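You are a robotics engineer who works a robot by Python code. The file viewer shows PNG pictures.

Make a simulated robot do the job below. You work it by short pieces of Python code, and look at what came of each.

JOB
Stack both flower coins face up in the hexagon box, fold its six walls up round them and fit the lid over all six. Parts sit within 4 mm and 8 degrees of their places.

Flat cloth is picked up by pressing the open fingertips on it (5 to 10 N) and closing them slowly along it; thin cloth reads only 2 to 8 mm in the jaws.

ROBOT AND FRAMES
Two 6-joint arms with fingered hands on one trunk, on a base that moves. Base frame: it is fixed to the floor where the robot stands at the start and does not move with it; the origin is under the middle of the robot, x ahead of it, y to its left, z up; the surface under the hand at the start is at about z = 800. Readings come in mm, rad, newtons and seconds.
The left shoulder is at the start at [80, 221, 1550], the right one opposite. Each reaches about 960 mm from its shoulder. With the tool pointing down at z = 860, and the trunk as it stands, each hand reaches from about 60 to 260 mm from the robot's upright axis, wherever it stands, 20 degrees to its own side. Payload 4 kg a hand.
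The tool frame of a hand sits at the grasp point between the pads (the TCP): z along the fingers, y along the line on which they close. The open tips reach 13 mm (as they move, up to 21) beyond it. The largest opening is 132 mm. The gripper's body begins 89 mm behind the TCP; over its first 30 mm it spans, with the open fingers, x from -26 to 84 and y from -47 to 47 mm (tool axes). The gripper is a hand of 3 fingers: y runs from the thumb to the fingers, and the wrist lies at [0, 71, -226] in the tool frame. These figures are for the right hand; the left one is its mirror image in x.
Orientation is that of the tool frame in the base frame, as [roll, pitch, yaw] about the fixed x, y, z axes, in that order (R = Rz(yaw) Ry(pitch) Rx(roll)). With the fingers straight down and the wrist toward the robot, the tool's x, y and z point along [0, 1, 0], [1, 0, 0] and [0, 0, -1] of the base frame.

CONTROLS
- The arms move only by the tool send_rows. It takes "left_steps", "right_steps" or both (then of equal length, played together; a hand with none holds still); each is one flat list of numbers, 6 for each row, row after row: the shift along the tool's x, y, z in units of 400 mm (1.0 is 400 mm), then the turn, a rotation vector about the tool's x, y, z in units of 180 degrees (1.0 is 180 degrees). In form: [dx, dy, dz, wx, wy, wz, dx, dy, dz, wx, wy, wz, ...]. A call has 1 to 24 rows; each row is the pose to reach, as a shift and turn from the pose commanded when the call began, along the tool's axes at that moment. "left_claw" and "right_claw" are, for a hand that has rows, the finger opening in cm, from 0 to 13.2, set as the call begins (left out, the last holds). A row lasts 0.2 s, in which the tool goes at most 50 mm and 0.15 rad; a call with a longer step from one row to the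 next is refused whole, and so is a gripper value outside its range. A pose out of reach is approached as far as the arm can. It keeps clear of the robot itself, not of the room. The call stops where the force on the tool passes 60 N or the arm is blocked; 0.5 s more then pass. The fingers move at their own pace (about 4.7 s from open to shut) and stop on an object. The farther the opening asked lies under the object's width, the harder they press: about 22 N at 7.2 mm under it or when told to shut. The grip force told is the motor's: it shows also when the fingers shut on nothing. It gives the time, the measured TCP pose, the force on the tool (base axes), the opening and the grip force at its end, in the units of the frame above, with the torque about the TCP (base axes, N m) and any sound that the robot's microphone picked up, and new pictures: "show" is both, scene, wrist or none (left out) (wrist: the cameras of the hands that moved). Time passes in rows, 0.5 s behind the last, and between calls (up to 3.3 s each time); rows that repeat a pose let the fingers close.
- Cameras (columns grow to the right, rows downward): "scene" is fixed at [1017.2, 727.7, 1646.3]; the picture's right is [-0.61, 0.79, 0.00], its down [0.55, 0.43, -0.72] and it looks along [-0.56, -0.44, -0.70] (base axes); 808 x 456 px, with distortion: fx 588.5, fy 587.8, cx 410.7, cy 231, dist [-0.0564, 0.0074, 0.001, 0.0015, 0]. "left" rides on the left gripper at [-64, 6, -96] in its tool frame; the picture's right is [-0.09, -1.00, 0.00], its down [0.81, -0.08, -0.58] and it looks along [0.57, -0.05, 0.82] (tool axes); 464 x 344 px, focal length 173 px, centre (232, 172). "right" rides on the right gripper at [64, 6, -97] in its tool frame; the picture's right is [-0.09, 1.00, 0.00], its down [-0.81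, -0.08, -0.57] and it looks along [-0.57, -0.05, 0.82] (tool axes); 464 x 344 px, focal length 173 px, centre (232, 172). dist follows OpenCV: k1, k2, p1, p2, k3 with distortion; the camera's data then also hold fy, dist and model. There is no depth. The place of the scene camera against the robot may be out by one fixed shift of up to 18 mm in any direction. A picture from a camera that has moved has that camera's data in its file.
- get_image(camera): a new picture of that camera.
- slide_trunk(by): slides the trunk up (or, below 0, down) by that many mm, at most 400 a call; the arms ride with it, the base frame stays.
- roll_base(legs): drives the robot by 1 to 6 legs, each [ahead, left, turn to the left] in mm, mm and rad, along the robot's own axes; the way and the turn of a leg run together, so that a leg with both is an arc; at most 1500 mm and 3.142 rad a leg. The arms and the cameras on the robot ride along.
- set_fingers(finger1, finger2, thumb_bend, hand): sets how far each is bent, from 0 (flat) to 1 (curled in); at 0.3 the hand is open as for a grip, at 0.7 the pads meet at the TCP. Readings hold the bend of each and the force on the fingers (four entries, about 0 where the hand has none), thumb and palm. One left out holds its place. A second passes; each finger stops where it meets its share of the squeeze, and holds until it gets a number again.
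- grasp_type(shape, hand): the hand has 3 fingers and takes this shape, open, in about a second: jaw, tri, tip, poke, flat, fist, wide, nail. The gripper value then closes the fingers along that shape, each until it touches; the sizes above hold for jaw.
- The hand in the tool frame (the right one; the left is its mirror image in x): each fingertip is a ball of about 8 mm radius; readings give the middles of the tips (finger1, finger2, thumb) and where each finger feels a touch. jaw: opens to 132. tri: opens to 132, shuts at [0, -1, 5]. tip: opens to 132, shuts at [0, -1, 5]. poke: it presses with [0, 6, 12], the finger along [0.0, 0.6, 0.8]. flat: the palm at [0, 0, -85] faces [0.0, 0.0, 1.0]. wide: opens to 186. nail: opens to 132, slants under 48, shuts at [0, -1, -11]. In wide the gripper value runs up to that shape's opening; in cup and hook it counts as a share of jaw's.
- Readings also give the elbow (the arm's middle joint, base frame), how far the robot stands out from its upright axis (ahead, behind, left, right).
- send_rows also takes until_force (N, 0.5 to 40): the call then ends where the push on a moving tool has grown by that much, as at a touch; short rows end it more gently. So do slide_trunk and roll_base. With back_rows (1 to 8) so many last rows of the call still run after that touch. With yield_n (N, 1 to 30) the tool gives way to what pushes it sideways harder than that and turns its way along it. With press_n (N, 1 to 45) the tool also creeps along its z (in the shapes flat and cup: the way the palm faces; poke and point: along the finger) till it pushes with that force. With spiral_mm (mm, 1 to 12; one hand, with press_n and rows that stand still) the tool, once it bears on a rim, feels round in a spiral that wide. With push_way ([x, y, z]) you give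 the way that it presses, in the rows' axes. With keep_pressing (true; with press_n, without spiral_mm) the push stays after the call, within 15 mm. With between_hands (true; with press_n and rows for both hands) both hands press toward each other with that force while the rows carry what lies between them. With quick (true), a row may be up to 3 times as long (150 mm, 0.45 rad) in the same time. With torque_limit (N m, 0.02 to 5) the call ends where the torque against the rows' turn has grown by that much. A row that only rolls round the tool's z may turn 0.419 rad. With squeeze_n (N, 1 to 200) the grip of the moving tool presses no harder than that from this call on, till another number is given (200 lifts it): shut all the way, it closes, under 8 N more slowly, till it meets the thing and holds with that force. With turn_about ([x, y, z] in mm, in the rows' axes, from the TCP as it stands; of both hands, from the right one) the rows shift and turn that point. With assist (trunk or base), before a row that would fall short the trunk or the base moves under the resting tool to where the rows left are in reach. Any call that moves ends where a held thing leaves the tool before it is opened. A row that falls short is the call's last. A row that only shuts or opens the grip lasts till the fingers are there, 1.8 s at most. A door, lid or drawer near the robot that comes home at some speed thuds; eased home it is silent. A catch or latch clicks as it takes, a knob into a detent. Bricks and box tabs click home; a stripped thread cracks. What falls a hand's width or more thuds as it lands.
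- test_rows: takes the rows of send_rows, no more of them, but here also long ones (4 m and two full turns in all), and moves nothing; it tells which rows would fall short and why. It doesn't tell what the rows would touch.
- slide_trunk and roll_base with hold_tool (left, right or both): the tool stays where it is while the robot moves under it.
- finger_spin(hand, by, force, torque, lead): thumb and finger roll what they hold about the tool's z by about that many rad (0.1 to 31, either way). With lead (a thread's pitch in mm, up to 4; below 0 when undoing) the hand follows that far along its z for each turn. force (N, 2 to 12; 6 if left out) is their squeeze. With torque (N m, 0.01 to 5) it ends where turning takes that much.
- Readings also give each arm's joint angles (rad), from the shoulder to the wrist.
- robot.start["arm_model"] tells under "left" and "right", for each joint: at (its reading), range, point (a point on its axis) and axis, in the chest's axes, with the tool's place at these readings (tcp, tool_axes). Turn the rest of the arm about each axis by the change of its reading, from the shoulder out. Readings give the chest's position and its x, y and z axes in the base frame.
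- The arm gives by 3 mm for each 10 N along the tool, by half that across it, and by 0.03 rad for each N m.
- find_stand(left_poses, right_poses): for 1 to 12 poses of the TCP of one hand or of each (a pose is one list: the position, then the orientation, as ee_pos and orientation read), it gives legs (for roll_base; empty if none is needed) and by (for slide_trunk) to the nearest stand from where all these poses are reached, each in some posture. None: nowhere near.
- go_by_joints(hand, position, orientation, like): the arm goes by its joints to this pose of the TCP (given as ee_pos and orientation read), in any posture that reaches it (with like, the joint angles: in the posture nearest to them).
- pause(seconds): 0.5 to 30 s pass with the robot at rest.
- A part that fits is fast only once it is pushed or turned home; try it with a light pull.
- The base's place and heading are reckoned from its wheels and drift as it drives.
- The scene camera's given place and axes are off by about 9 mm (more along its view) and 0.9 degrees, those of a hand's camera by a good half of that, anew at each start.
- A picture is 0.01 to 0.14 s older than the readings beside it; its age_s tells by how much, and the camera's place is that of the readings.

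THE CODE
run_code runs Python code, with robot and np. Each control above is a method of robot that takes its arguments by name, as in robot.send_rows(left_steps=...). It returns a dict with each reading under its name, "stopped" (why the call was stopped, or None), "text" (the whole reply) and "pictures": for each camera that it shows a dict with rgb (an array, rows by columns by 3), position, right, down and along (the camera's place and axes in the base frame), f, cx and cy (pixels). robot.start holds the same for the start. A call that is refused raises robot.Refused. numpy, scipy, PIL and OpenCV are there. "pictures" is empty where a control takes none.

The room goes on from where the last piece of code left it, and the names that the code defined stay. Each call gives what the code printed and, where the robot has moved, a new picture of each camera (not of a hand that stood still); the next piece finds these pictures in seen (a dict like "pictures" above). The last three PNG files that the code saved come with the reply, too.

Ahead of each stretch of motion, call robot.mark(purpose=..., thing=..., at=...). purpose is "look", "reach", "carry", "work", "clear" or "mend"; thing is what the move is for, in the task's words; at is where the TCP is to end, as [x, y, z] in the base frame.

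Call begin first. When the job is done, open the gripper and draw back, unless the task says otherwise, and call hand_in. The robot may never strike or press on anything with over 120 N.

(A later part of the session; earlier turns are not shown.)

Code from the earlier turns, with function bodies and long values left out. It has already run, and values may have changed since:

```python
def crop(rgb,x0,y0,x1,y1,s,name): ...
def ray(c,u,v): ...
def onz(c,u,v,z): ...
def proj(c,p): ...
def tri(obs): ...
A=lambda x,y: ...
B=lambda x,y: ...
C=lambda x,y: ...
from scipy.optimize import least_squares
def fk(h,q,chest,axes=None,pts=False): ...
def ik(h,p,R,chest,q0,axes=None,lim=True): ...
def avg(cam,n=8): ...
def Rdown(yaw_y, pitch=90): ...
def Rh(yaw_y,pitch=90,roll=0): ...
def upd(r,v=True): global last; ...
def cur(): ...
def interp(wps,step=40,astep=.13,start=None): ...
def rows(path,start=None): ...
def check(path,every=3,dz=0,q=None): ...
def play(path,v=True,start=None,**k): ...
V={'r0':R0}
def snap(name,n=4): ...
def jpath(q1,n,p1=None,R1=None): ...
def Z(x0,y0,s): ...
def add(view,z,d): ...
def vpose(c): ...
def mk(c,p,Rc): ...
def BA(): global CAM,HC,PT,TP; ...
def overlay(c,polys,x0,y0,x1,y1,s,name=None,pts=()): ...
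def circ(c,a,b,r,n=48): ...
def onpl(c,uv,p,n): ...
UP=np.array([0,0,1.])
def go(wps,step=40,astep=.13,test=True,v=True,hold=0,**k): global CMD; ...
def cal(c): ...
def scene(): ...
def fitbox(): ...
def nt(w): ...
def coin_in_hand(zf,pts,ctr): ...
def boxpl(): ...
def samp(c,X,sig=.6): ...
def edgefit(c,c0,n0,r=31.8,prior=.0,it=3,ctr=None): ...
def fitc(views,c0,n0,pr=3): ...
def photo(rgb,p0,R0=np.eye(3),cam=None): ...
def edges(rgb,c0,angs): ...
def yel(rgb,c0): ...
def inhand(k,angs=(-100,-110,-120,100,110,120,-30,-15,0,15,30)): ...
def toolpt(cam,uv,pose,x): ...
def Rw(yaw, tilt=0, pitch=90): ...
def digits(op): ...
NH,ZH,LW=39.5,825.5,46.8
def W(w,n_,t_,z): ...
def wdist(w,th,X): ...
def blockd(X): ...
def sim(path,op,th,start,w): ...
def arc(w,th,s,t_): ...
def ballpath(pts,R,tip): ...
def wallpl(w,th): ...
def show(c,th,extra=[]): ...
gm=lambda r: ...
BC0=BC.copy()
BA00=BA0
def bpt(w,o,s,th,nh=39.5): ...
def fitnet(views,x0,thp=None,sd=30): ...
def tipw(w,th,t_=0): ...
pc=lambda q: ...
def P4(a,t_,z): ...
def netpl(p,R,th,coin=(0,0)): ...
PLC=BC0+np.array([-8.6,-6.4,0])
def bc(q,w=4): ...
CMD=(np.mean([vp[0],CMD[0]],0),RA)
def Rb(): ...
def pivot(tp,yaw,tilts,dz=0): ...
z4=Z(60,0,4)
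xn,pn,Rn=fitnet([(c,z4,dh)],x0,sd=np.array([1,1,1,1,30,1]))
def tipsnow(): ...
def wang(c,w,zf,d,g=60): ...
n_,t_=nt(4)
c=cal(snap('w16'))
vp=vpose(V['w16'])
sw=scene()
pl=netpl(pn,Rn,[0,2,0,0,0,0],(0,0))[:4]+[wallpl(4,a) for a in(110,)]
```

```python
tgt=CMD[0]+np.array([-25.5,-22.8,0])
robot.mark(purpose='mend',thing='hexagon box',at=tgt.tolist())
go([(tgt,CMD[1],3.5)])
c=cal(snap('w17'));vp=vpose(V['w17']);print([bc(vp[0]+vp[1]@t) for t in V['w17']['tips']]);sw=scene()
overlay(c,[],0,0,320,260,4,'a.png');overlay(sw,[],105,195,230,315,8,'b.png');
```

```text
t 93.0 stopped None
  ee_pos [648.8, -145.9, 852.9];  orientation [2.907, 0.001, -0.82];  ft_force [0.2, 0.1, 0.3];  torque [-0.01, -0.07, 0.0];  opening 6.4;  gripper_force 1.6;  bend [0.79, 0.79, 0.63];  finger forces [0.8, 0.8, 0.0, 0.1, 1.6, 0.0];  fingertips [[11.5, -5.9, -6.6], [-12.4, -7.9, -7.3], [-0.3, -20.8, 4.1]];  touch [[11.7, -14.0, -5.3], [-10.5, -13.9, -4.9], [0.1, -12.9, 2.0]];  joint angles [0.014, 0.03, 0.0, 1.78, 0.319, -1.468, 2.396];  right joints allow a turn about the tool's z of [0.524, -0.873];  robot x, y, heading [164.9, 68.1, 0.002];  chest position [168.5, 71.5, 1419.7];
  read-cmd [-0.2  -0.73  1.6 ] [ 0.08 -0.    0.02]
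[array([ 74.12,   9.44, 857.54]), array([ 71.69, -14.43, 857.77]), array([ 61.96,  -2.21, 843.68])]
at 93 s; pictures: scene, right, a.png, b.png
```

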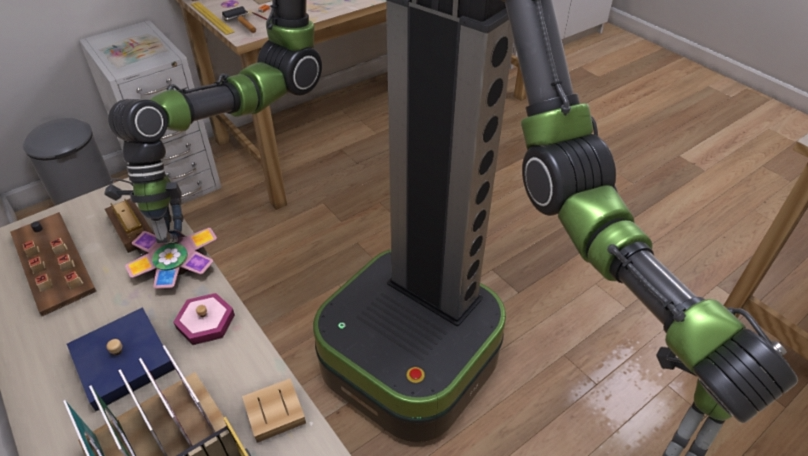

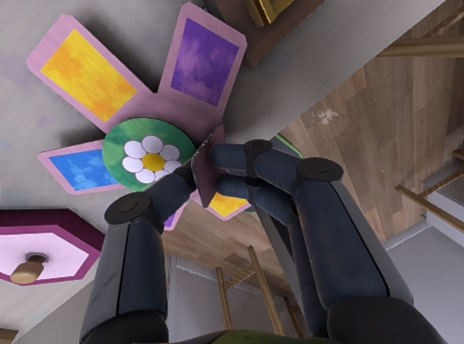

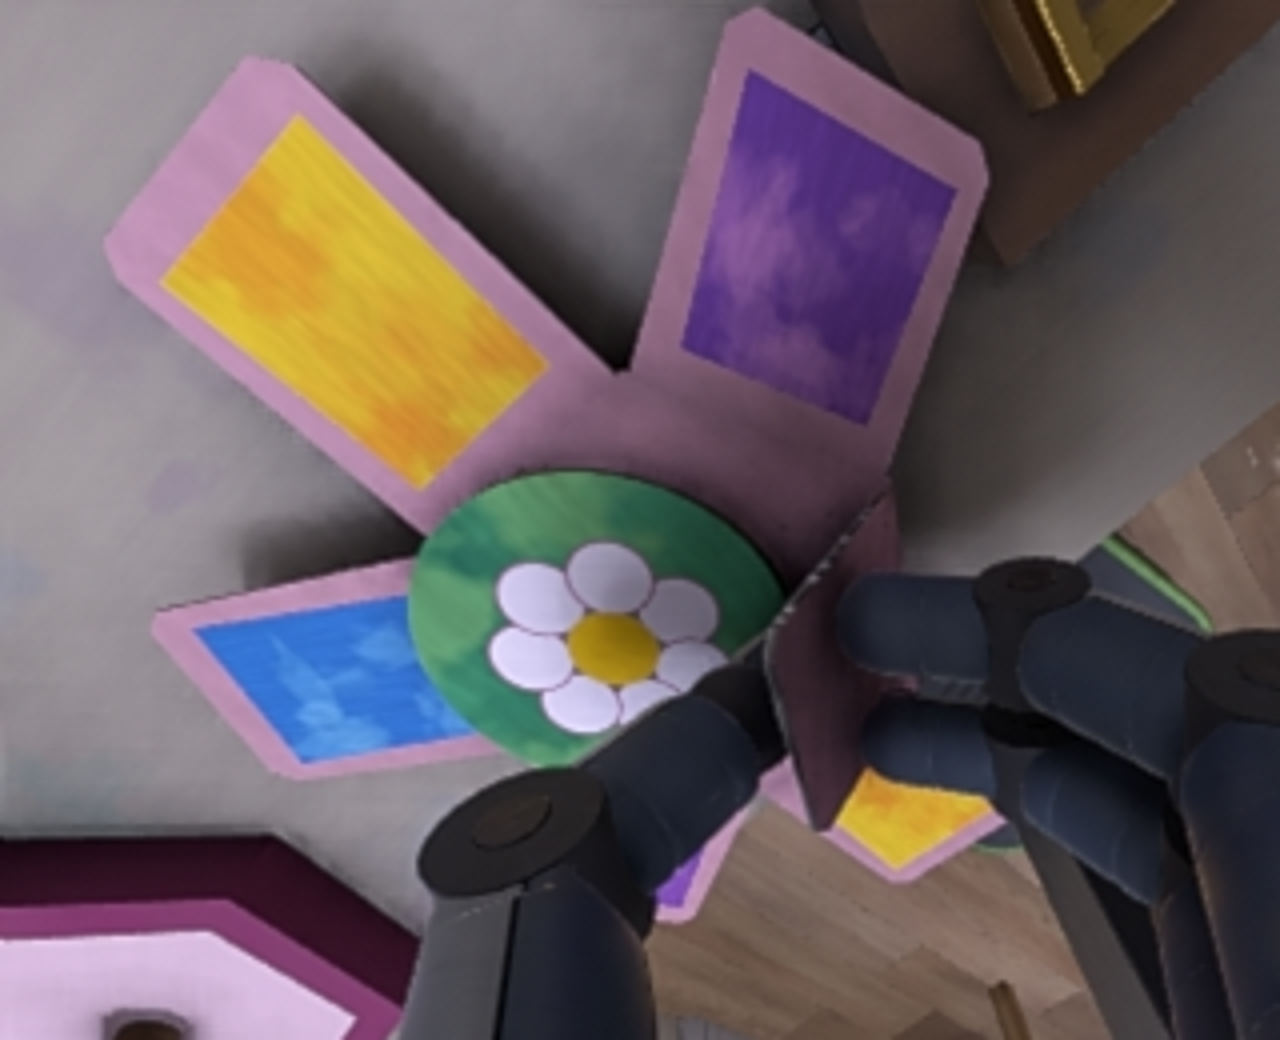

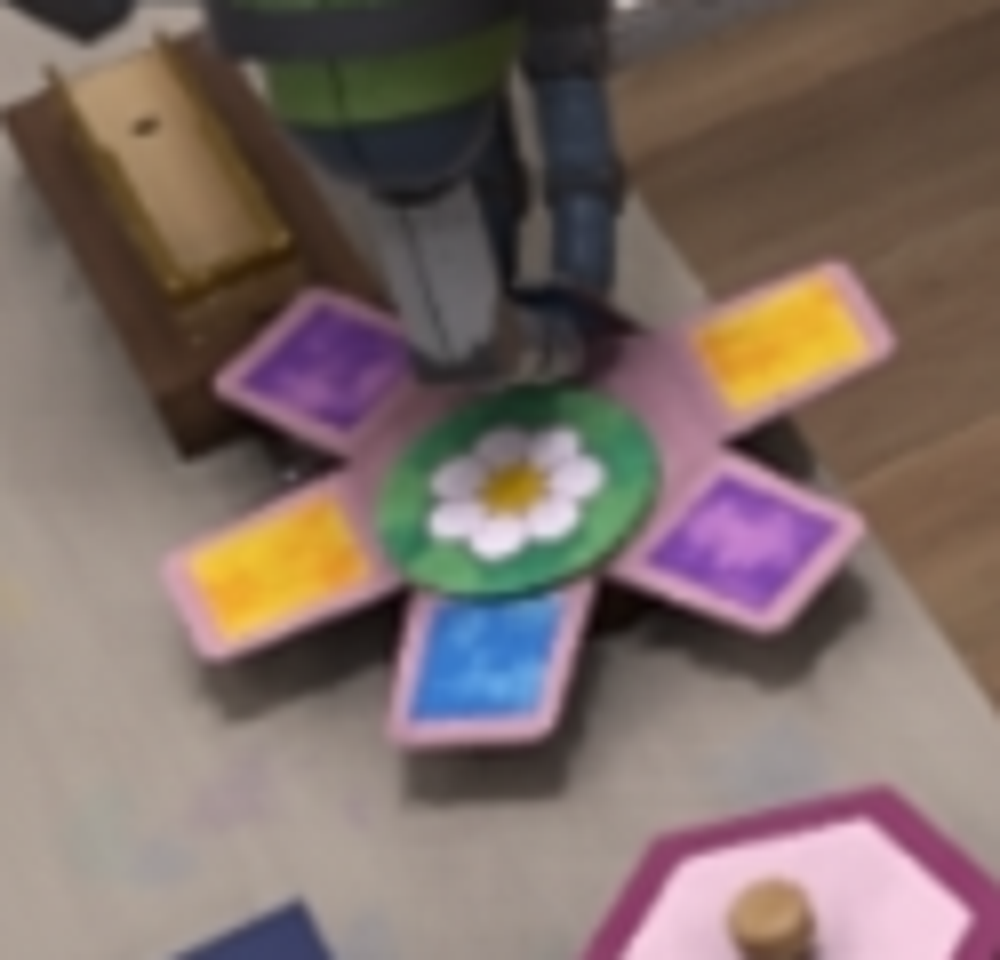

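```python
dh={(5,1,1):(749,69),(5,1,-1):(959,191),(5,0,1):(682,348),(5,0,-1):(865,426),(0,1,-1):(300,114),(0,1,1):(160,285),(0,0,-1):(550,367),(0,0,1):(422,491),(1,1,-1):(193,630),(1,1,1):(303,764),(2,1,1):(682,906),(3,1,-1):(896,871),'c':(613,648)}
ds={(0,1,-1):(180,567),(0,1,1):(221,644),(0,0,1):(372,569),(0,0,-1):(331,492),(1,1,-1):(405,724),(1,1,1):(537,713),(2,0,1):(727,472),(2,0,-1):(643,556),(2,1,1):(845,523),(2,1,-1):(764,612),(3,1,1):(826,272),(3,1,-1):(872,346),(3,0,-1):(736,413),(3,0,1):(690,338),(5,1,-1):(323,301),(5,1,1):(237,378),(5,0,1):(347,430),'c':(515,485)}
x0=np.r_[BC0,np.zeros(11)]
xn,pn,Rn=fitnet([(c,Z(0,0,4),dh),(sw,Z(105,195,8),ds)],x0,sd=2)
print('from plinth',pn-PLC)
def wallb(w,th,p=None,R=None):
    p=pn if p is None else p;R=Rn if R is None else R;a=np.radians(60*w);n=np.array([np.cos(a),np.sin(a),0]);t=np.array([-n[1],n[0],0]);th=np.radians(th)
    return [p+R@(n*(NH+s*np.cos(th))+t*b+UP*(s*np.sin(th)-.6)) for s,b in[(0,21.7),(LW-3,18.7),(LW,15.7),(LW,-15.7),(LW-3,-18.7),(0,-21.7)]]
overlay(c,[wallb(4,a) for a in(110,120)],150,90,260,220,8,'a.png');
```

```text
centre [ 679.35 -119.22  829.23] shift [-9.86 -5.86  2.73] tilt 3.8 toward 49.0 rot [-2.77  2.54  3.04] walls [-0.83 -0.04 -1.11  0.61 -0.    0.5 ] coin [ 9.27 12.04] rms 0.45
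from plinth [-1.26  0.54  2.73]
at 93 s; pictures: a.png
```

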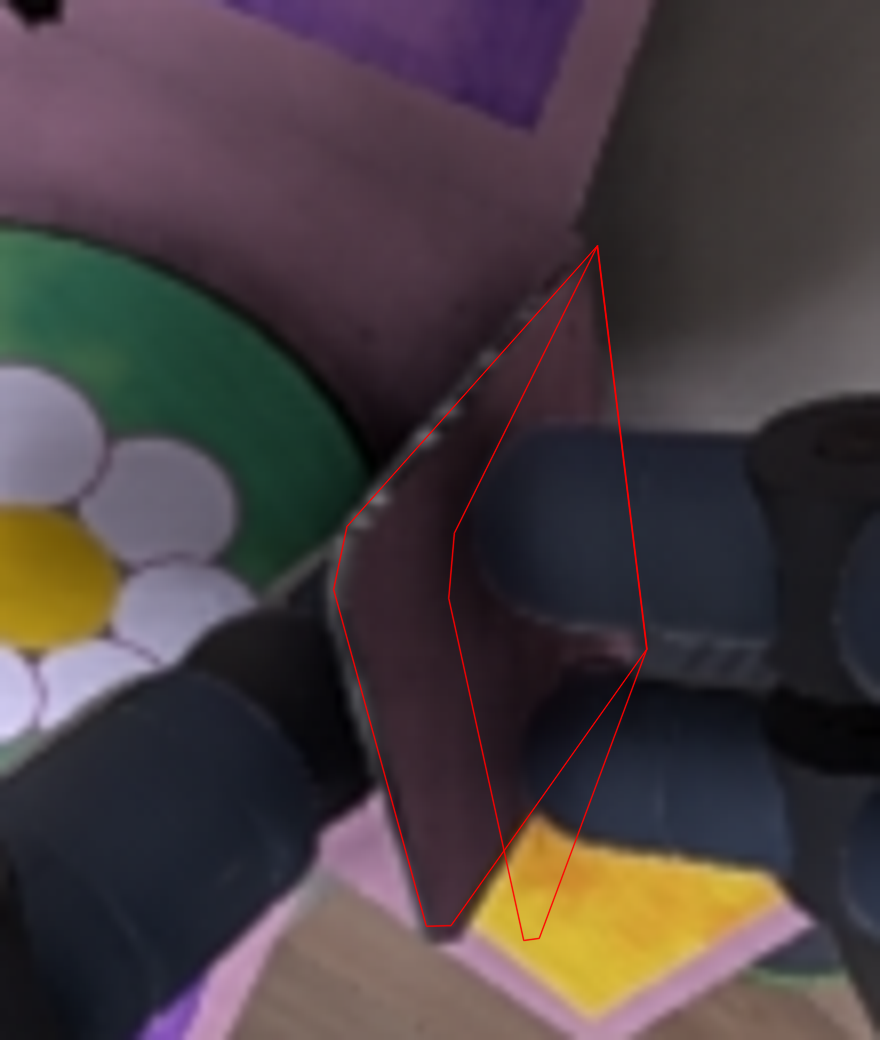

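```python
robot.mark(purpose='work',thing='first wall of the hexagon box',at=CMD[0].tolist())
BC=np.array([pn[0],pn[1],826.5]);BA0=BA00+np.degrees(xn[5]);pn=BC.copy();Rn=Rb()
upd(robot.set_fingers(finger1=.6,finger2=.6,hand='right'))
c=cal(snap('w18'));vp=vpose(V['w18']);print([bc(vp[0]+vp[1]@t) for t in V['w18']['tips']]);sw=scene()
pl=netpl(pn,Rn,[0,0,0,0,90,0])
overlay(c,pl,0,0,320,260,4,'a.png');overlay(sw,pl,105,195,230,315,8,'b.png');
```

```text
t 94.3 stopped None
  ee_pos [648.7, -146.1, 852.7];  orientation [2.907, 0.001, -0.82];  ft_force [-0.1, 0.7, 0.5];  mean force [-0.22, -0.15, 0.04];  torque [0.01, 0.03, -0.02];  opening 24.1;  gripper_force 0.0;  bend [0.65, 0.65, 0.64];  finger forces [0.0, 0.0, 0.0, 0.0, 0.1, 0.0];  fingertips [[12.0, 16.9, 5.4], [-12.3, 17.4, 4.6], [-0.3, -20.8, 4.1]];  joint angles [0.014, 0.03, 0.0, 1.778, 0.318, -1.468, 2.395];  robot x, y, heading [164.9, 68.1, 0.002];  chest position [168.5, 71.5, 1419.7];
[array([ 58.16,  10.51, 850.94]), array([ 58.6 , -13.79, 851.85]), array([ 21.27,  -2.01, 843.42])]
at 94 s; pictures: scene, right, a.png, b.png
```

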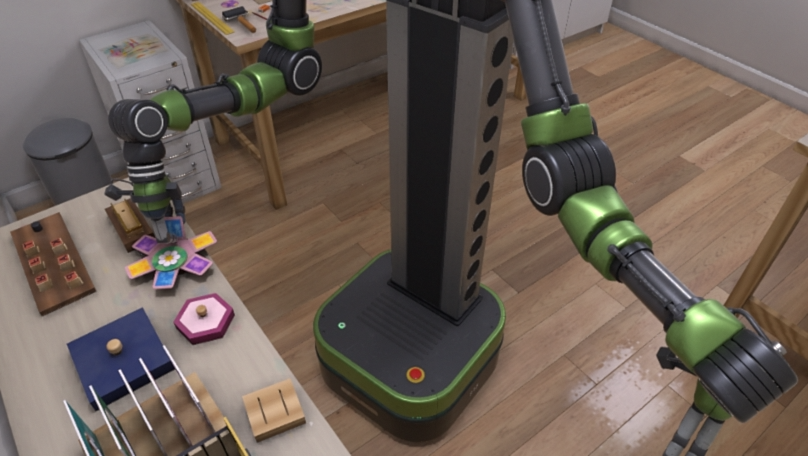

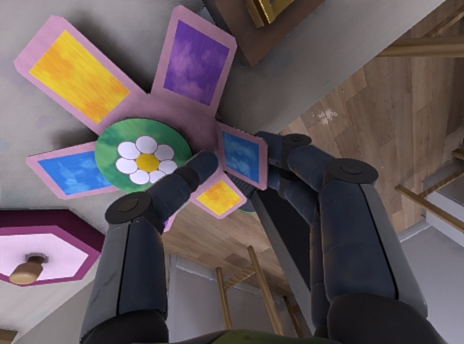

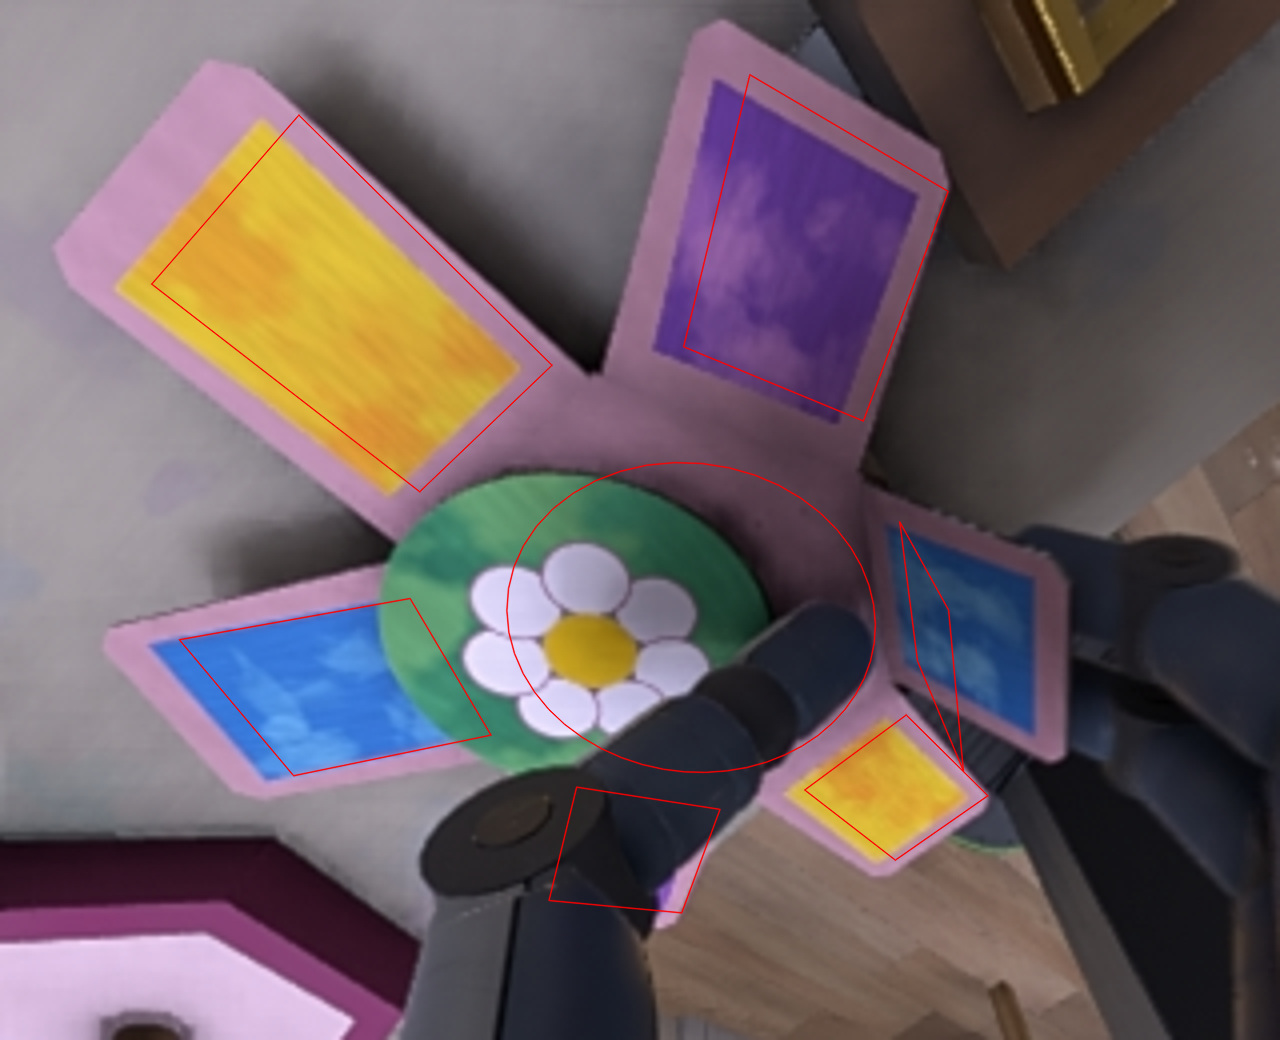

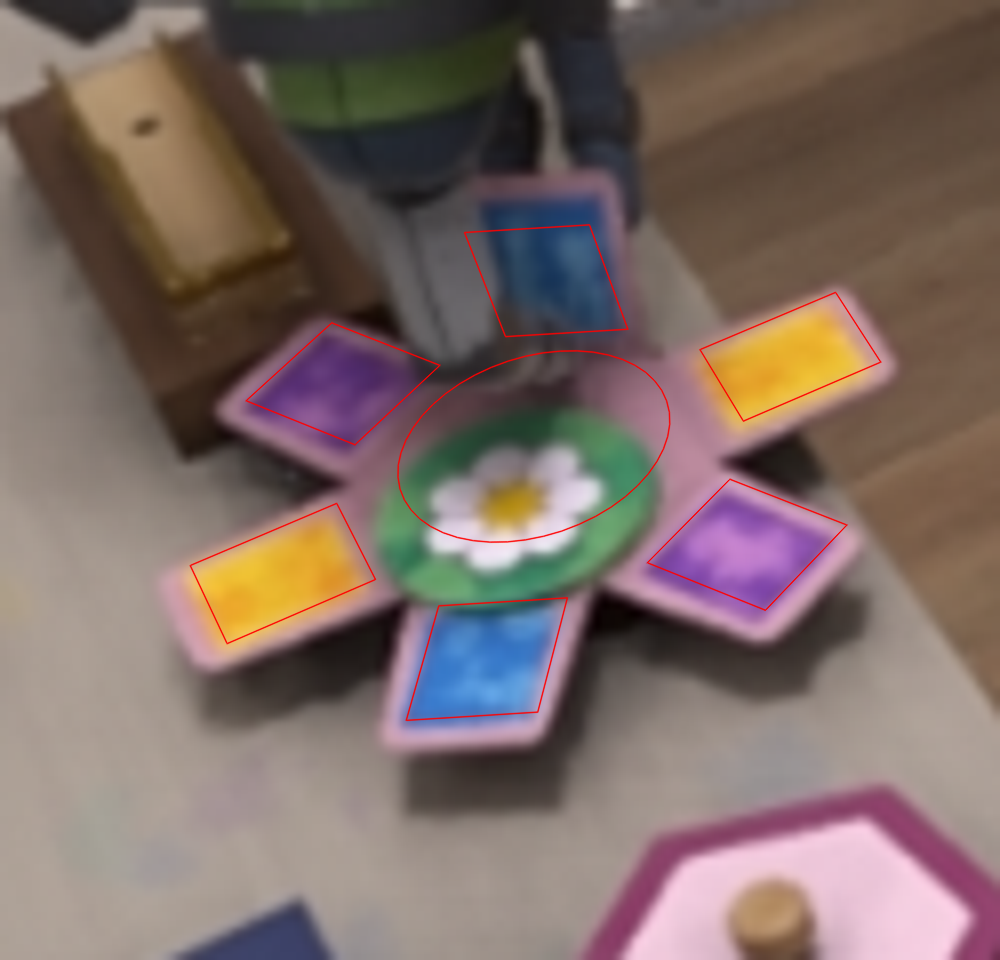

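```python
print([bc(q) for q in tipsnow()])
c=cal(snap('w19'));sw=scene()
overlay(c,[],0,0,320,260,4,'a.png');overlay(c,[],200,100,320,220,8,'c.png');overlay(sw,[],150,200,210,260,14,'b.png');
```

```text
[array([ 59.79,  11.21, 853.  ]), array([ 60.76, -12.81, 852.  ]), array([ 21.36,  -0.96, 843.  ])]
at 94 s; pictures: scene, a.png, c.png, b.png
```

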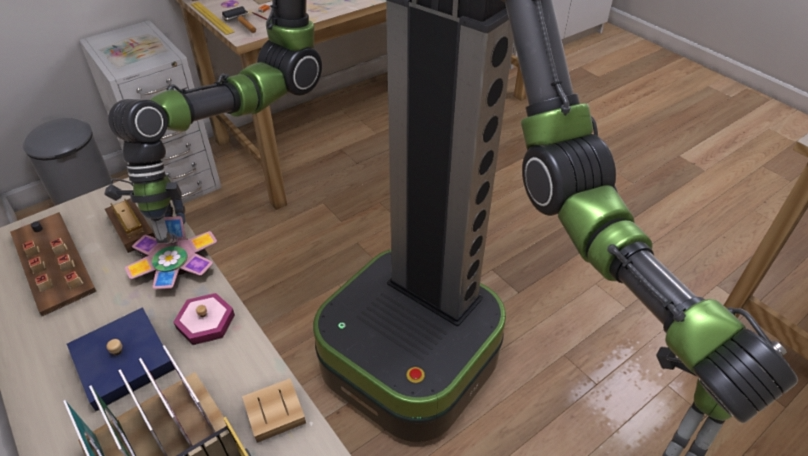

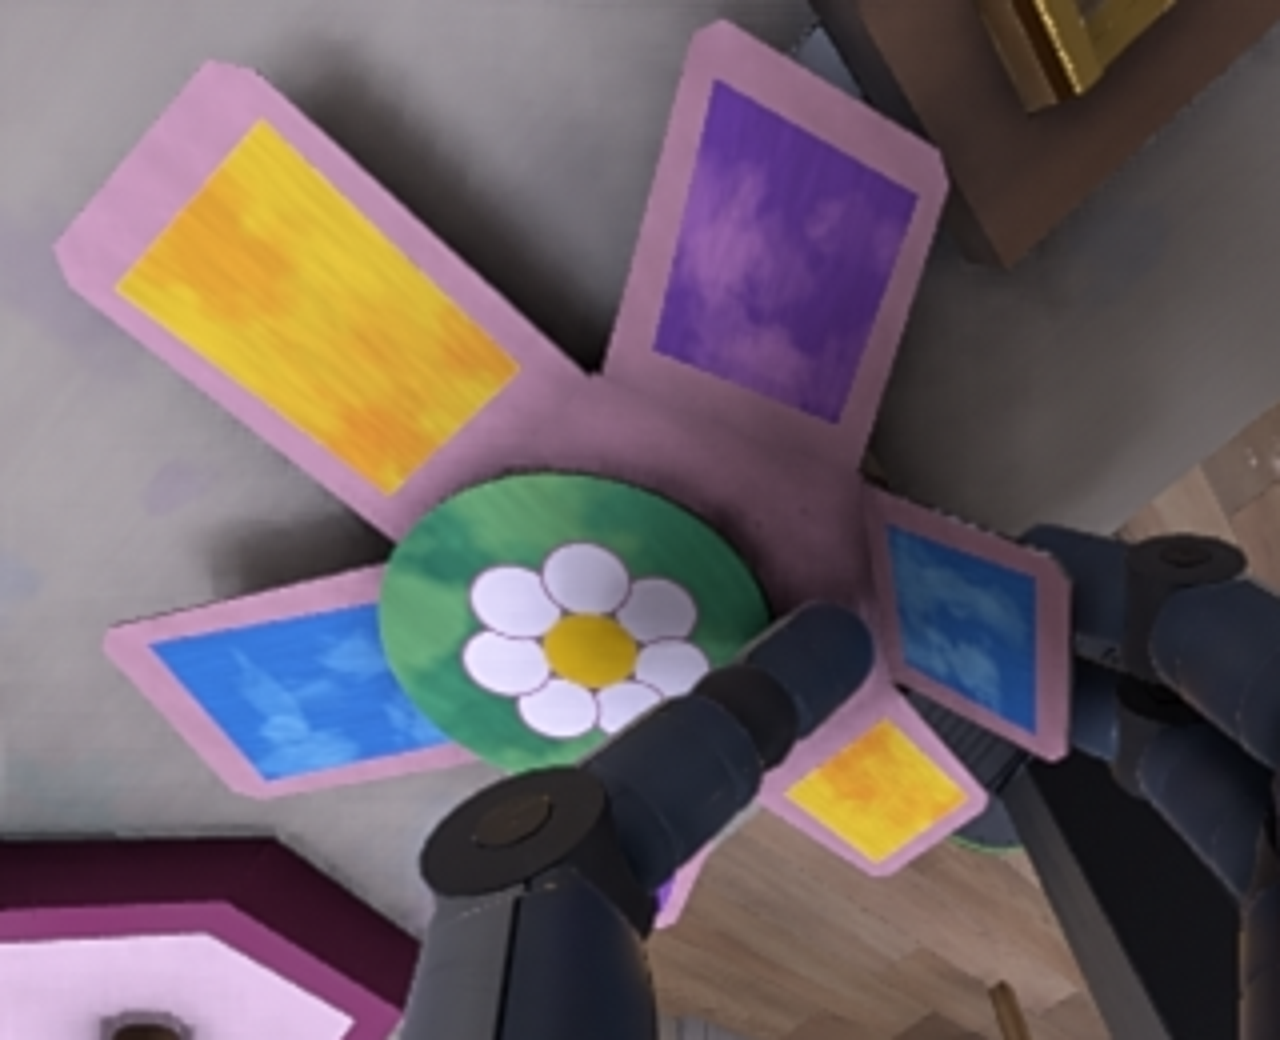

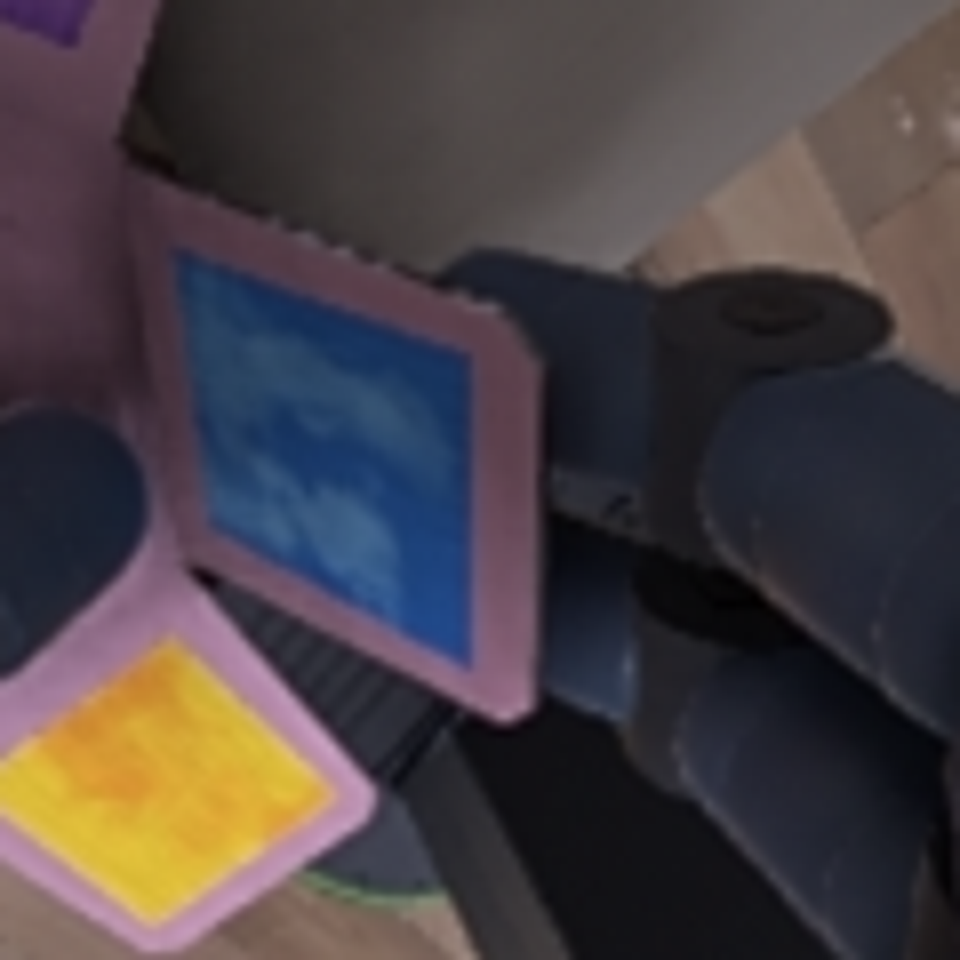

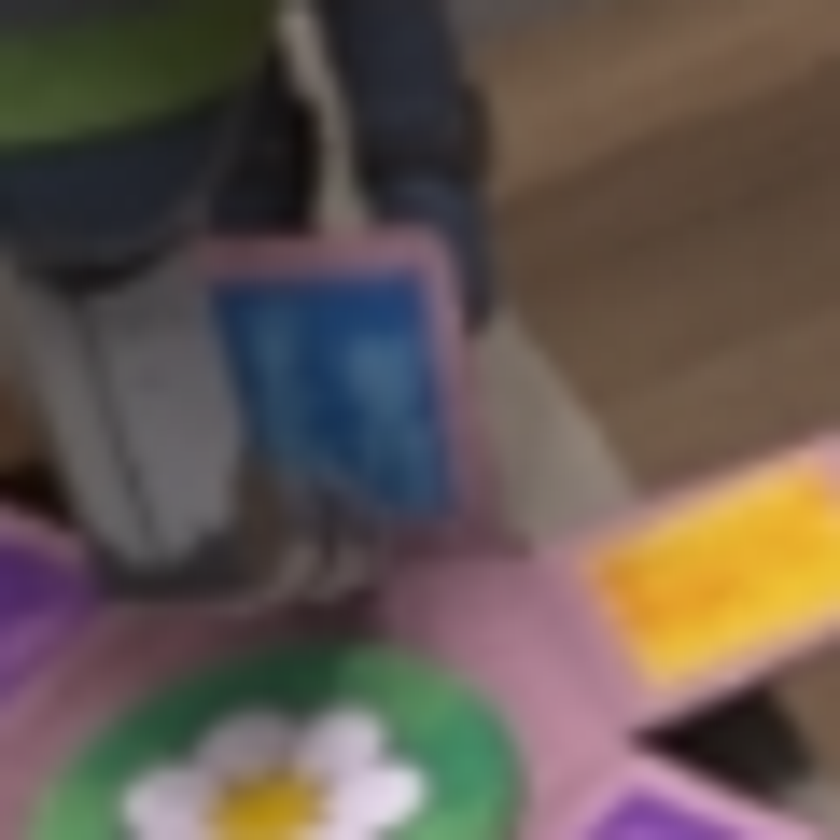

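```python
dh={(5,1,1):(715,80),(5,1,-1):(919,197),(5,0,1):(653,349),(5,0,-1):(837,425),(0,1,-1):(262,118),(0,1,1):(116,290),(0,0,-1):(521,369),(0,0,1):(388,496),(1,1,-1):(149,644),(1,1,1):(265,781),(3,1,-1):(877,864),(3,1,1):(968,799),(3,0,1):(886,717),(3,0,-1):(783,796),(4,1,1):(1036,577),(4,1,-1):(1036,735),(4,0,1):(887,524),(4,0,-1):(906,662),'c':(590,650)}
x0=np.r_[BC,0,0,.05,0,0,0,0,64,0,9,12]
xn,pn,Rn=fitnet([(c,Z(0,0,4),dh)],x0,sd=np.array([1,1,1,1,30,1]));print(bc(pn))
upd(robot.pause(seconds=.5))
c=cal(snap('w20'));overlay(c,netpl(pn,Rn,xn[6:12],xn[12:]),0,0,320,260,4,'a.png');
```

```text
centre [ 682.69 -115.97  826.2 ] shift [-6.52 -2.6  -0.3 ] tilt 0.2 toward -67.0 rot [0.21 0.09 2.91] walls [-0.18  0.02  0.   -0.14 62.44  0.06] coin [ 9.08 12.04] rms 0.24
[ -4.66  -0.13 826.2 ]
t 95.0 stopped None
  ee_pos [648.7, -146.1, 852.7];  orientation [2.907, 0.001, -0.82];  ft_force [-0.2, -0.1, -1.0];  mean force [0.24, 0.12, -0.15];  torque [0.04, 0.02, -0.01];  opening 31.3;  gripper_force 0.1;  bend [0.6, 0.6, 0.64];  finger forces [0.0, 0.0, 0.1, 0.0, 0.1, 0.1];  fingertips [[11.6, 24.1, 5.1], [-12.4, 23.6, 5.3], [-0.3, -20.8, 4.1]];  joint angles [0.014, 0.03, 0.0, 1.778, 0.318, -1.468, 2.395];  robot x, y, heading [164.9, 68.1, 0.002];  chest position [168.5, 71.5, 1419.7];
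at 95 s; pictures: scene, right, a.png
```

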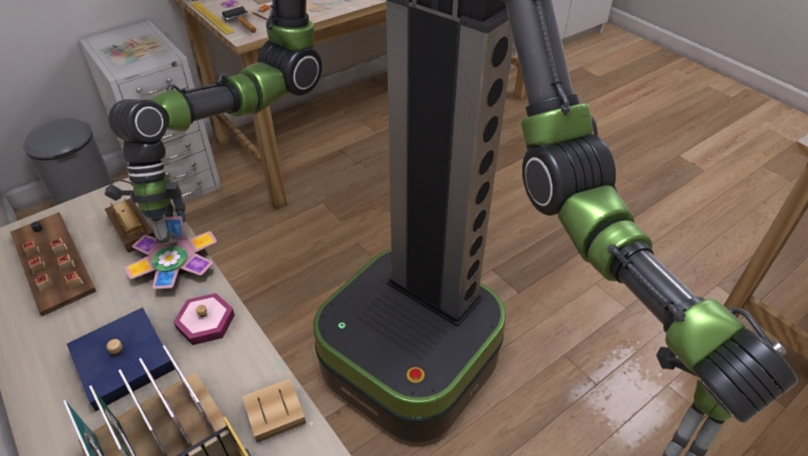

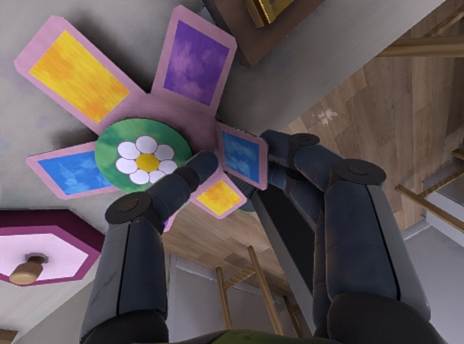

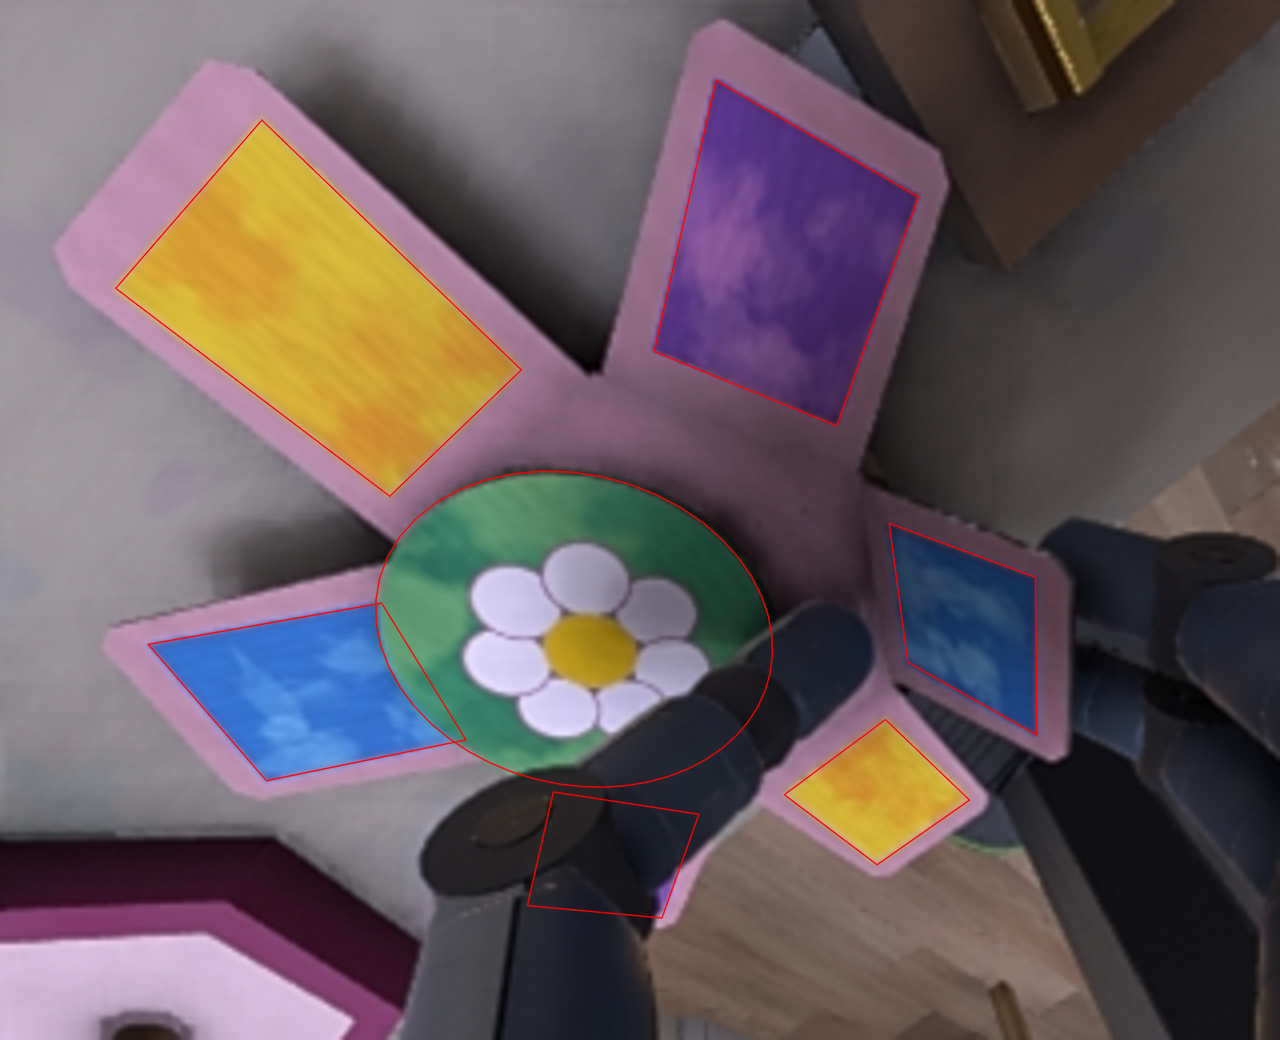

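```python
BC=np.array([pn[0],pn[1],826.5]);BA0=BA00+np.degrees(xn[5])
CMD=(np.mean([vpose(V['w20'])[0],CMD[0]+UP*.5],0),CMD[1])
def tT_(op): return np.array([0,-(op/2+8.7),4.1])
def tF_(op): return np.array([0,op/2+7.7,5.])
def slT(op): return np.interp(op,[0,46,57,77,86,132],[38,25,22,13,9,-19])
def slF(op): return np.interp(op,[0,46,57,77,86,132],[55,41,35,27,22,-12])
def depT(op,tilt): return max(7.6,9.9*np.cos(np.radians(41-slT(op)+tilt)))
yaw=BA0+240-360;R=Rw(yaw,-13.5)
robot.mark(purpose='work',thing='first wall of the hexagon box',at=W(4,10,0,850).tolist())
go([(CMD[0]+UP*5,R,5),(W(4,-12,0,846.5)-R@tT_(64),R,2.8)],right_claw=6.4,v=False)
go([(W(4,-12,0,832.5+depT(64,-13.5)-1.9)-R@tT_(64),R,2)])
c=cal(snap('w21'));vp=vpose(V['w21']);print([bc(vp[0]+vp[1]@t) for t in V['w21']['tips']]);overlay(c,netpl(pn,Rn,xn[6:12],xn[12:]),0,0,320,260,4,'a.png');
```

```text
read-cmd [-0.28 -1.43  0.81] [-0.08  0.08 -0.05]
t 98.2 stopped None
  ee_pos [664.1, -133.7, 855.0];  orientation [2.906, -0.002, -0.829];  ft_force [2.8, -0.5, 2.6];  torque [0.06, -0.09, 0.0];  opening 63.4;  gripper_force 0.0;  bend [0.51, 0.51, 0.51];  finger forces [0.1, 0.0, 0.0, 0.1, 2.7, 0.1];  fingertips [[11.2, 40.5, 4.5], [-12.2, 39.7, 5.3], [-0.4, -40.7, 4.7]];  touch [None, None, [-0.2, -44.9, 14.5]];  joint angles [-0.017, 0.068, 0.0, 1.74, 0.304, -1.456, 2.433];  right joints allow a turn about the tool's z of [0.524, -1.047];  robot x, y, heading [164.9, 68.1, 0.002];  chest position [168.3, 71.6, 1419.8];
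  read-cmd [1.02 0.27 1.12] [-0.08 -0.08 -0.05]
[array([ 66.55,  11.22, 859.66]), array([ 65.93, -12.18, 858.66]), array([-12.39,  -0.25, 840.54])]
at 98 s; pictures: scene, right, a.png
```

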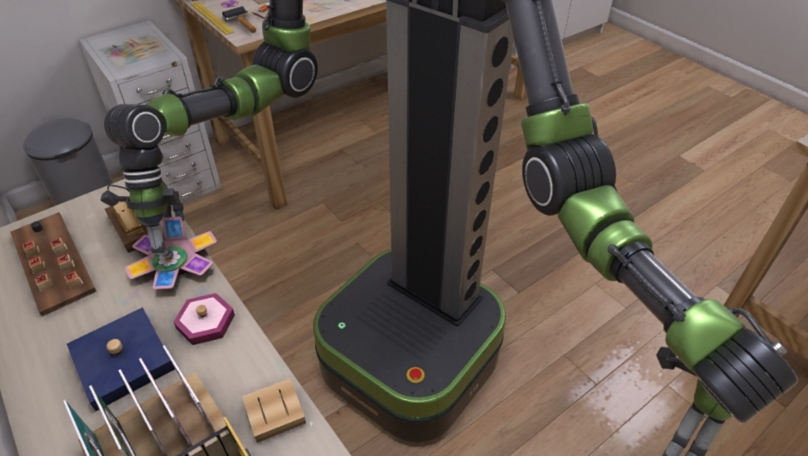

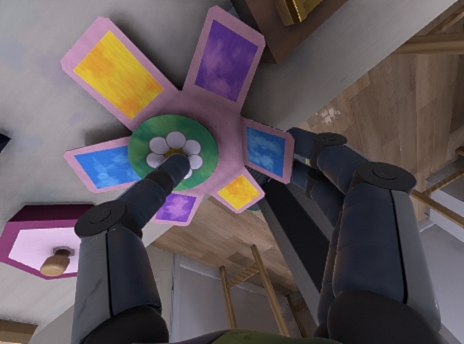

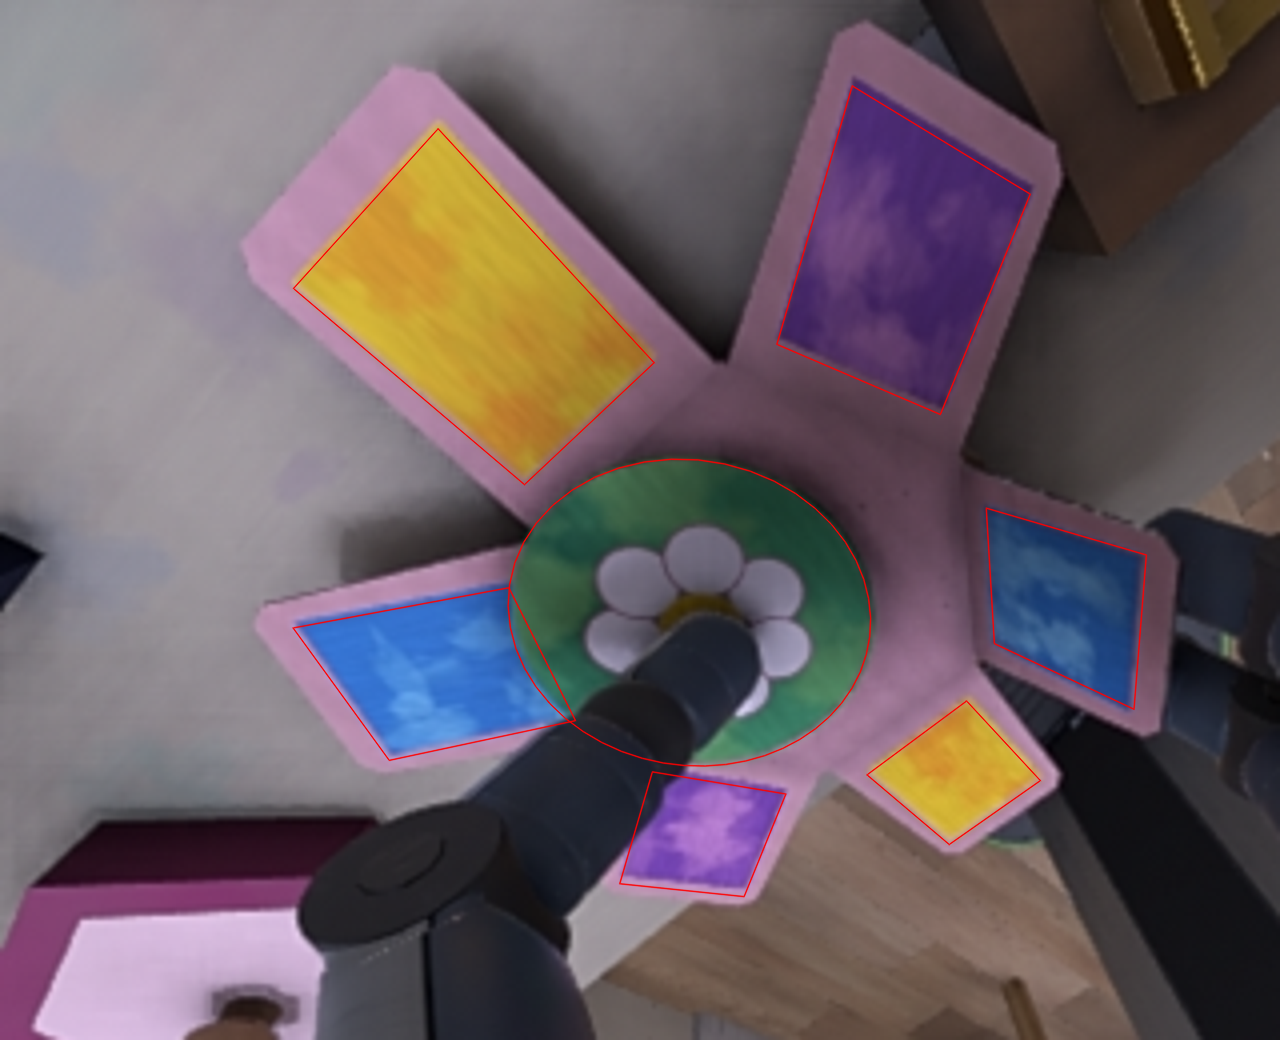

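```python
def thumbrows(w,a,yaw,ops,tilts,press=1.9,t_=0):
    return [(W(w,a,t_,832.5+depT(o,ti)-press)-Rw(yaw,ti)@tT_(o),Rw(yaw,ti)) for o,ti in zip(ops,tilts)]
go(thumbrows(4,-12,yaw,np.linspace(64,24,8)[1:],[-13.5]*7),right_claw=2.4)
c=cal(snap('w22'));vp=vpose(V['w22']);print([bc(vp[0]+vp[1]@t) for t in V['w22']['tips']])
pl=netpl(pn,Rn,xn[6:12],xn[12:]);pl[4]=wallb(4,135)
overlay(c,pl,60,0,380,260,4,'a.png');overlay(scene(),pl,105,195,230,315,8,'b.png');
```

```text
t 100.2 stopped None
  ee_pos [678.0, -122.0, 849.5];  orientation [2.904, 0.0, -0.829];  ft_force [-0.3, -0.5, -0.9];  torque [-0.01, -0.02, 0.01];  opening 24.1;  gripper_force 0.1;  bend [0.63, 0.63, 0.63];  finger forces [0.1, 0.1, 0.0, 0.0, 0.1, 0.0];  fingertips [[11.9, 18.3, 4.6], [-12.7, 20.0, 4.9], [0.2, -20.0, 4.4]];  joint angles [-0.047, 0.105, 0.0, 1.682, 0.293, -1.428, 2.454];  right joints allow a turn about the tool's z of [0.524, -1.047];  robot x, y, heading [164.9, 68.1, 0.002];  chest position [168.6, 71.5, 1419.7];
  read-cmd [ 0.6  -1.19  0.2 ] [-0.08  0.08 -0.05]
[array([ 26.  ,  12.11, 849.63]), array([ 27.7 , -12.49, 849.72]), array([-11.28,   0.45, 840.8 ])]
at 100 s; pictures: scene, right, a.png, b.png
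```

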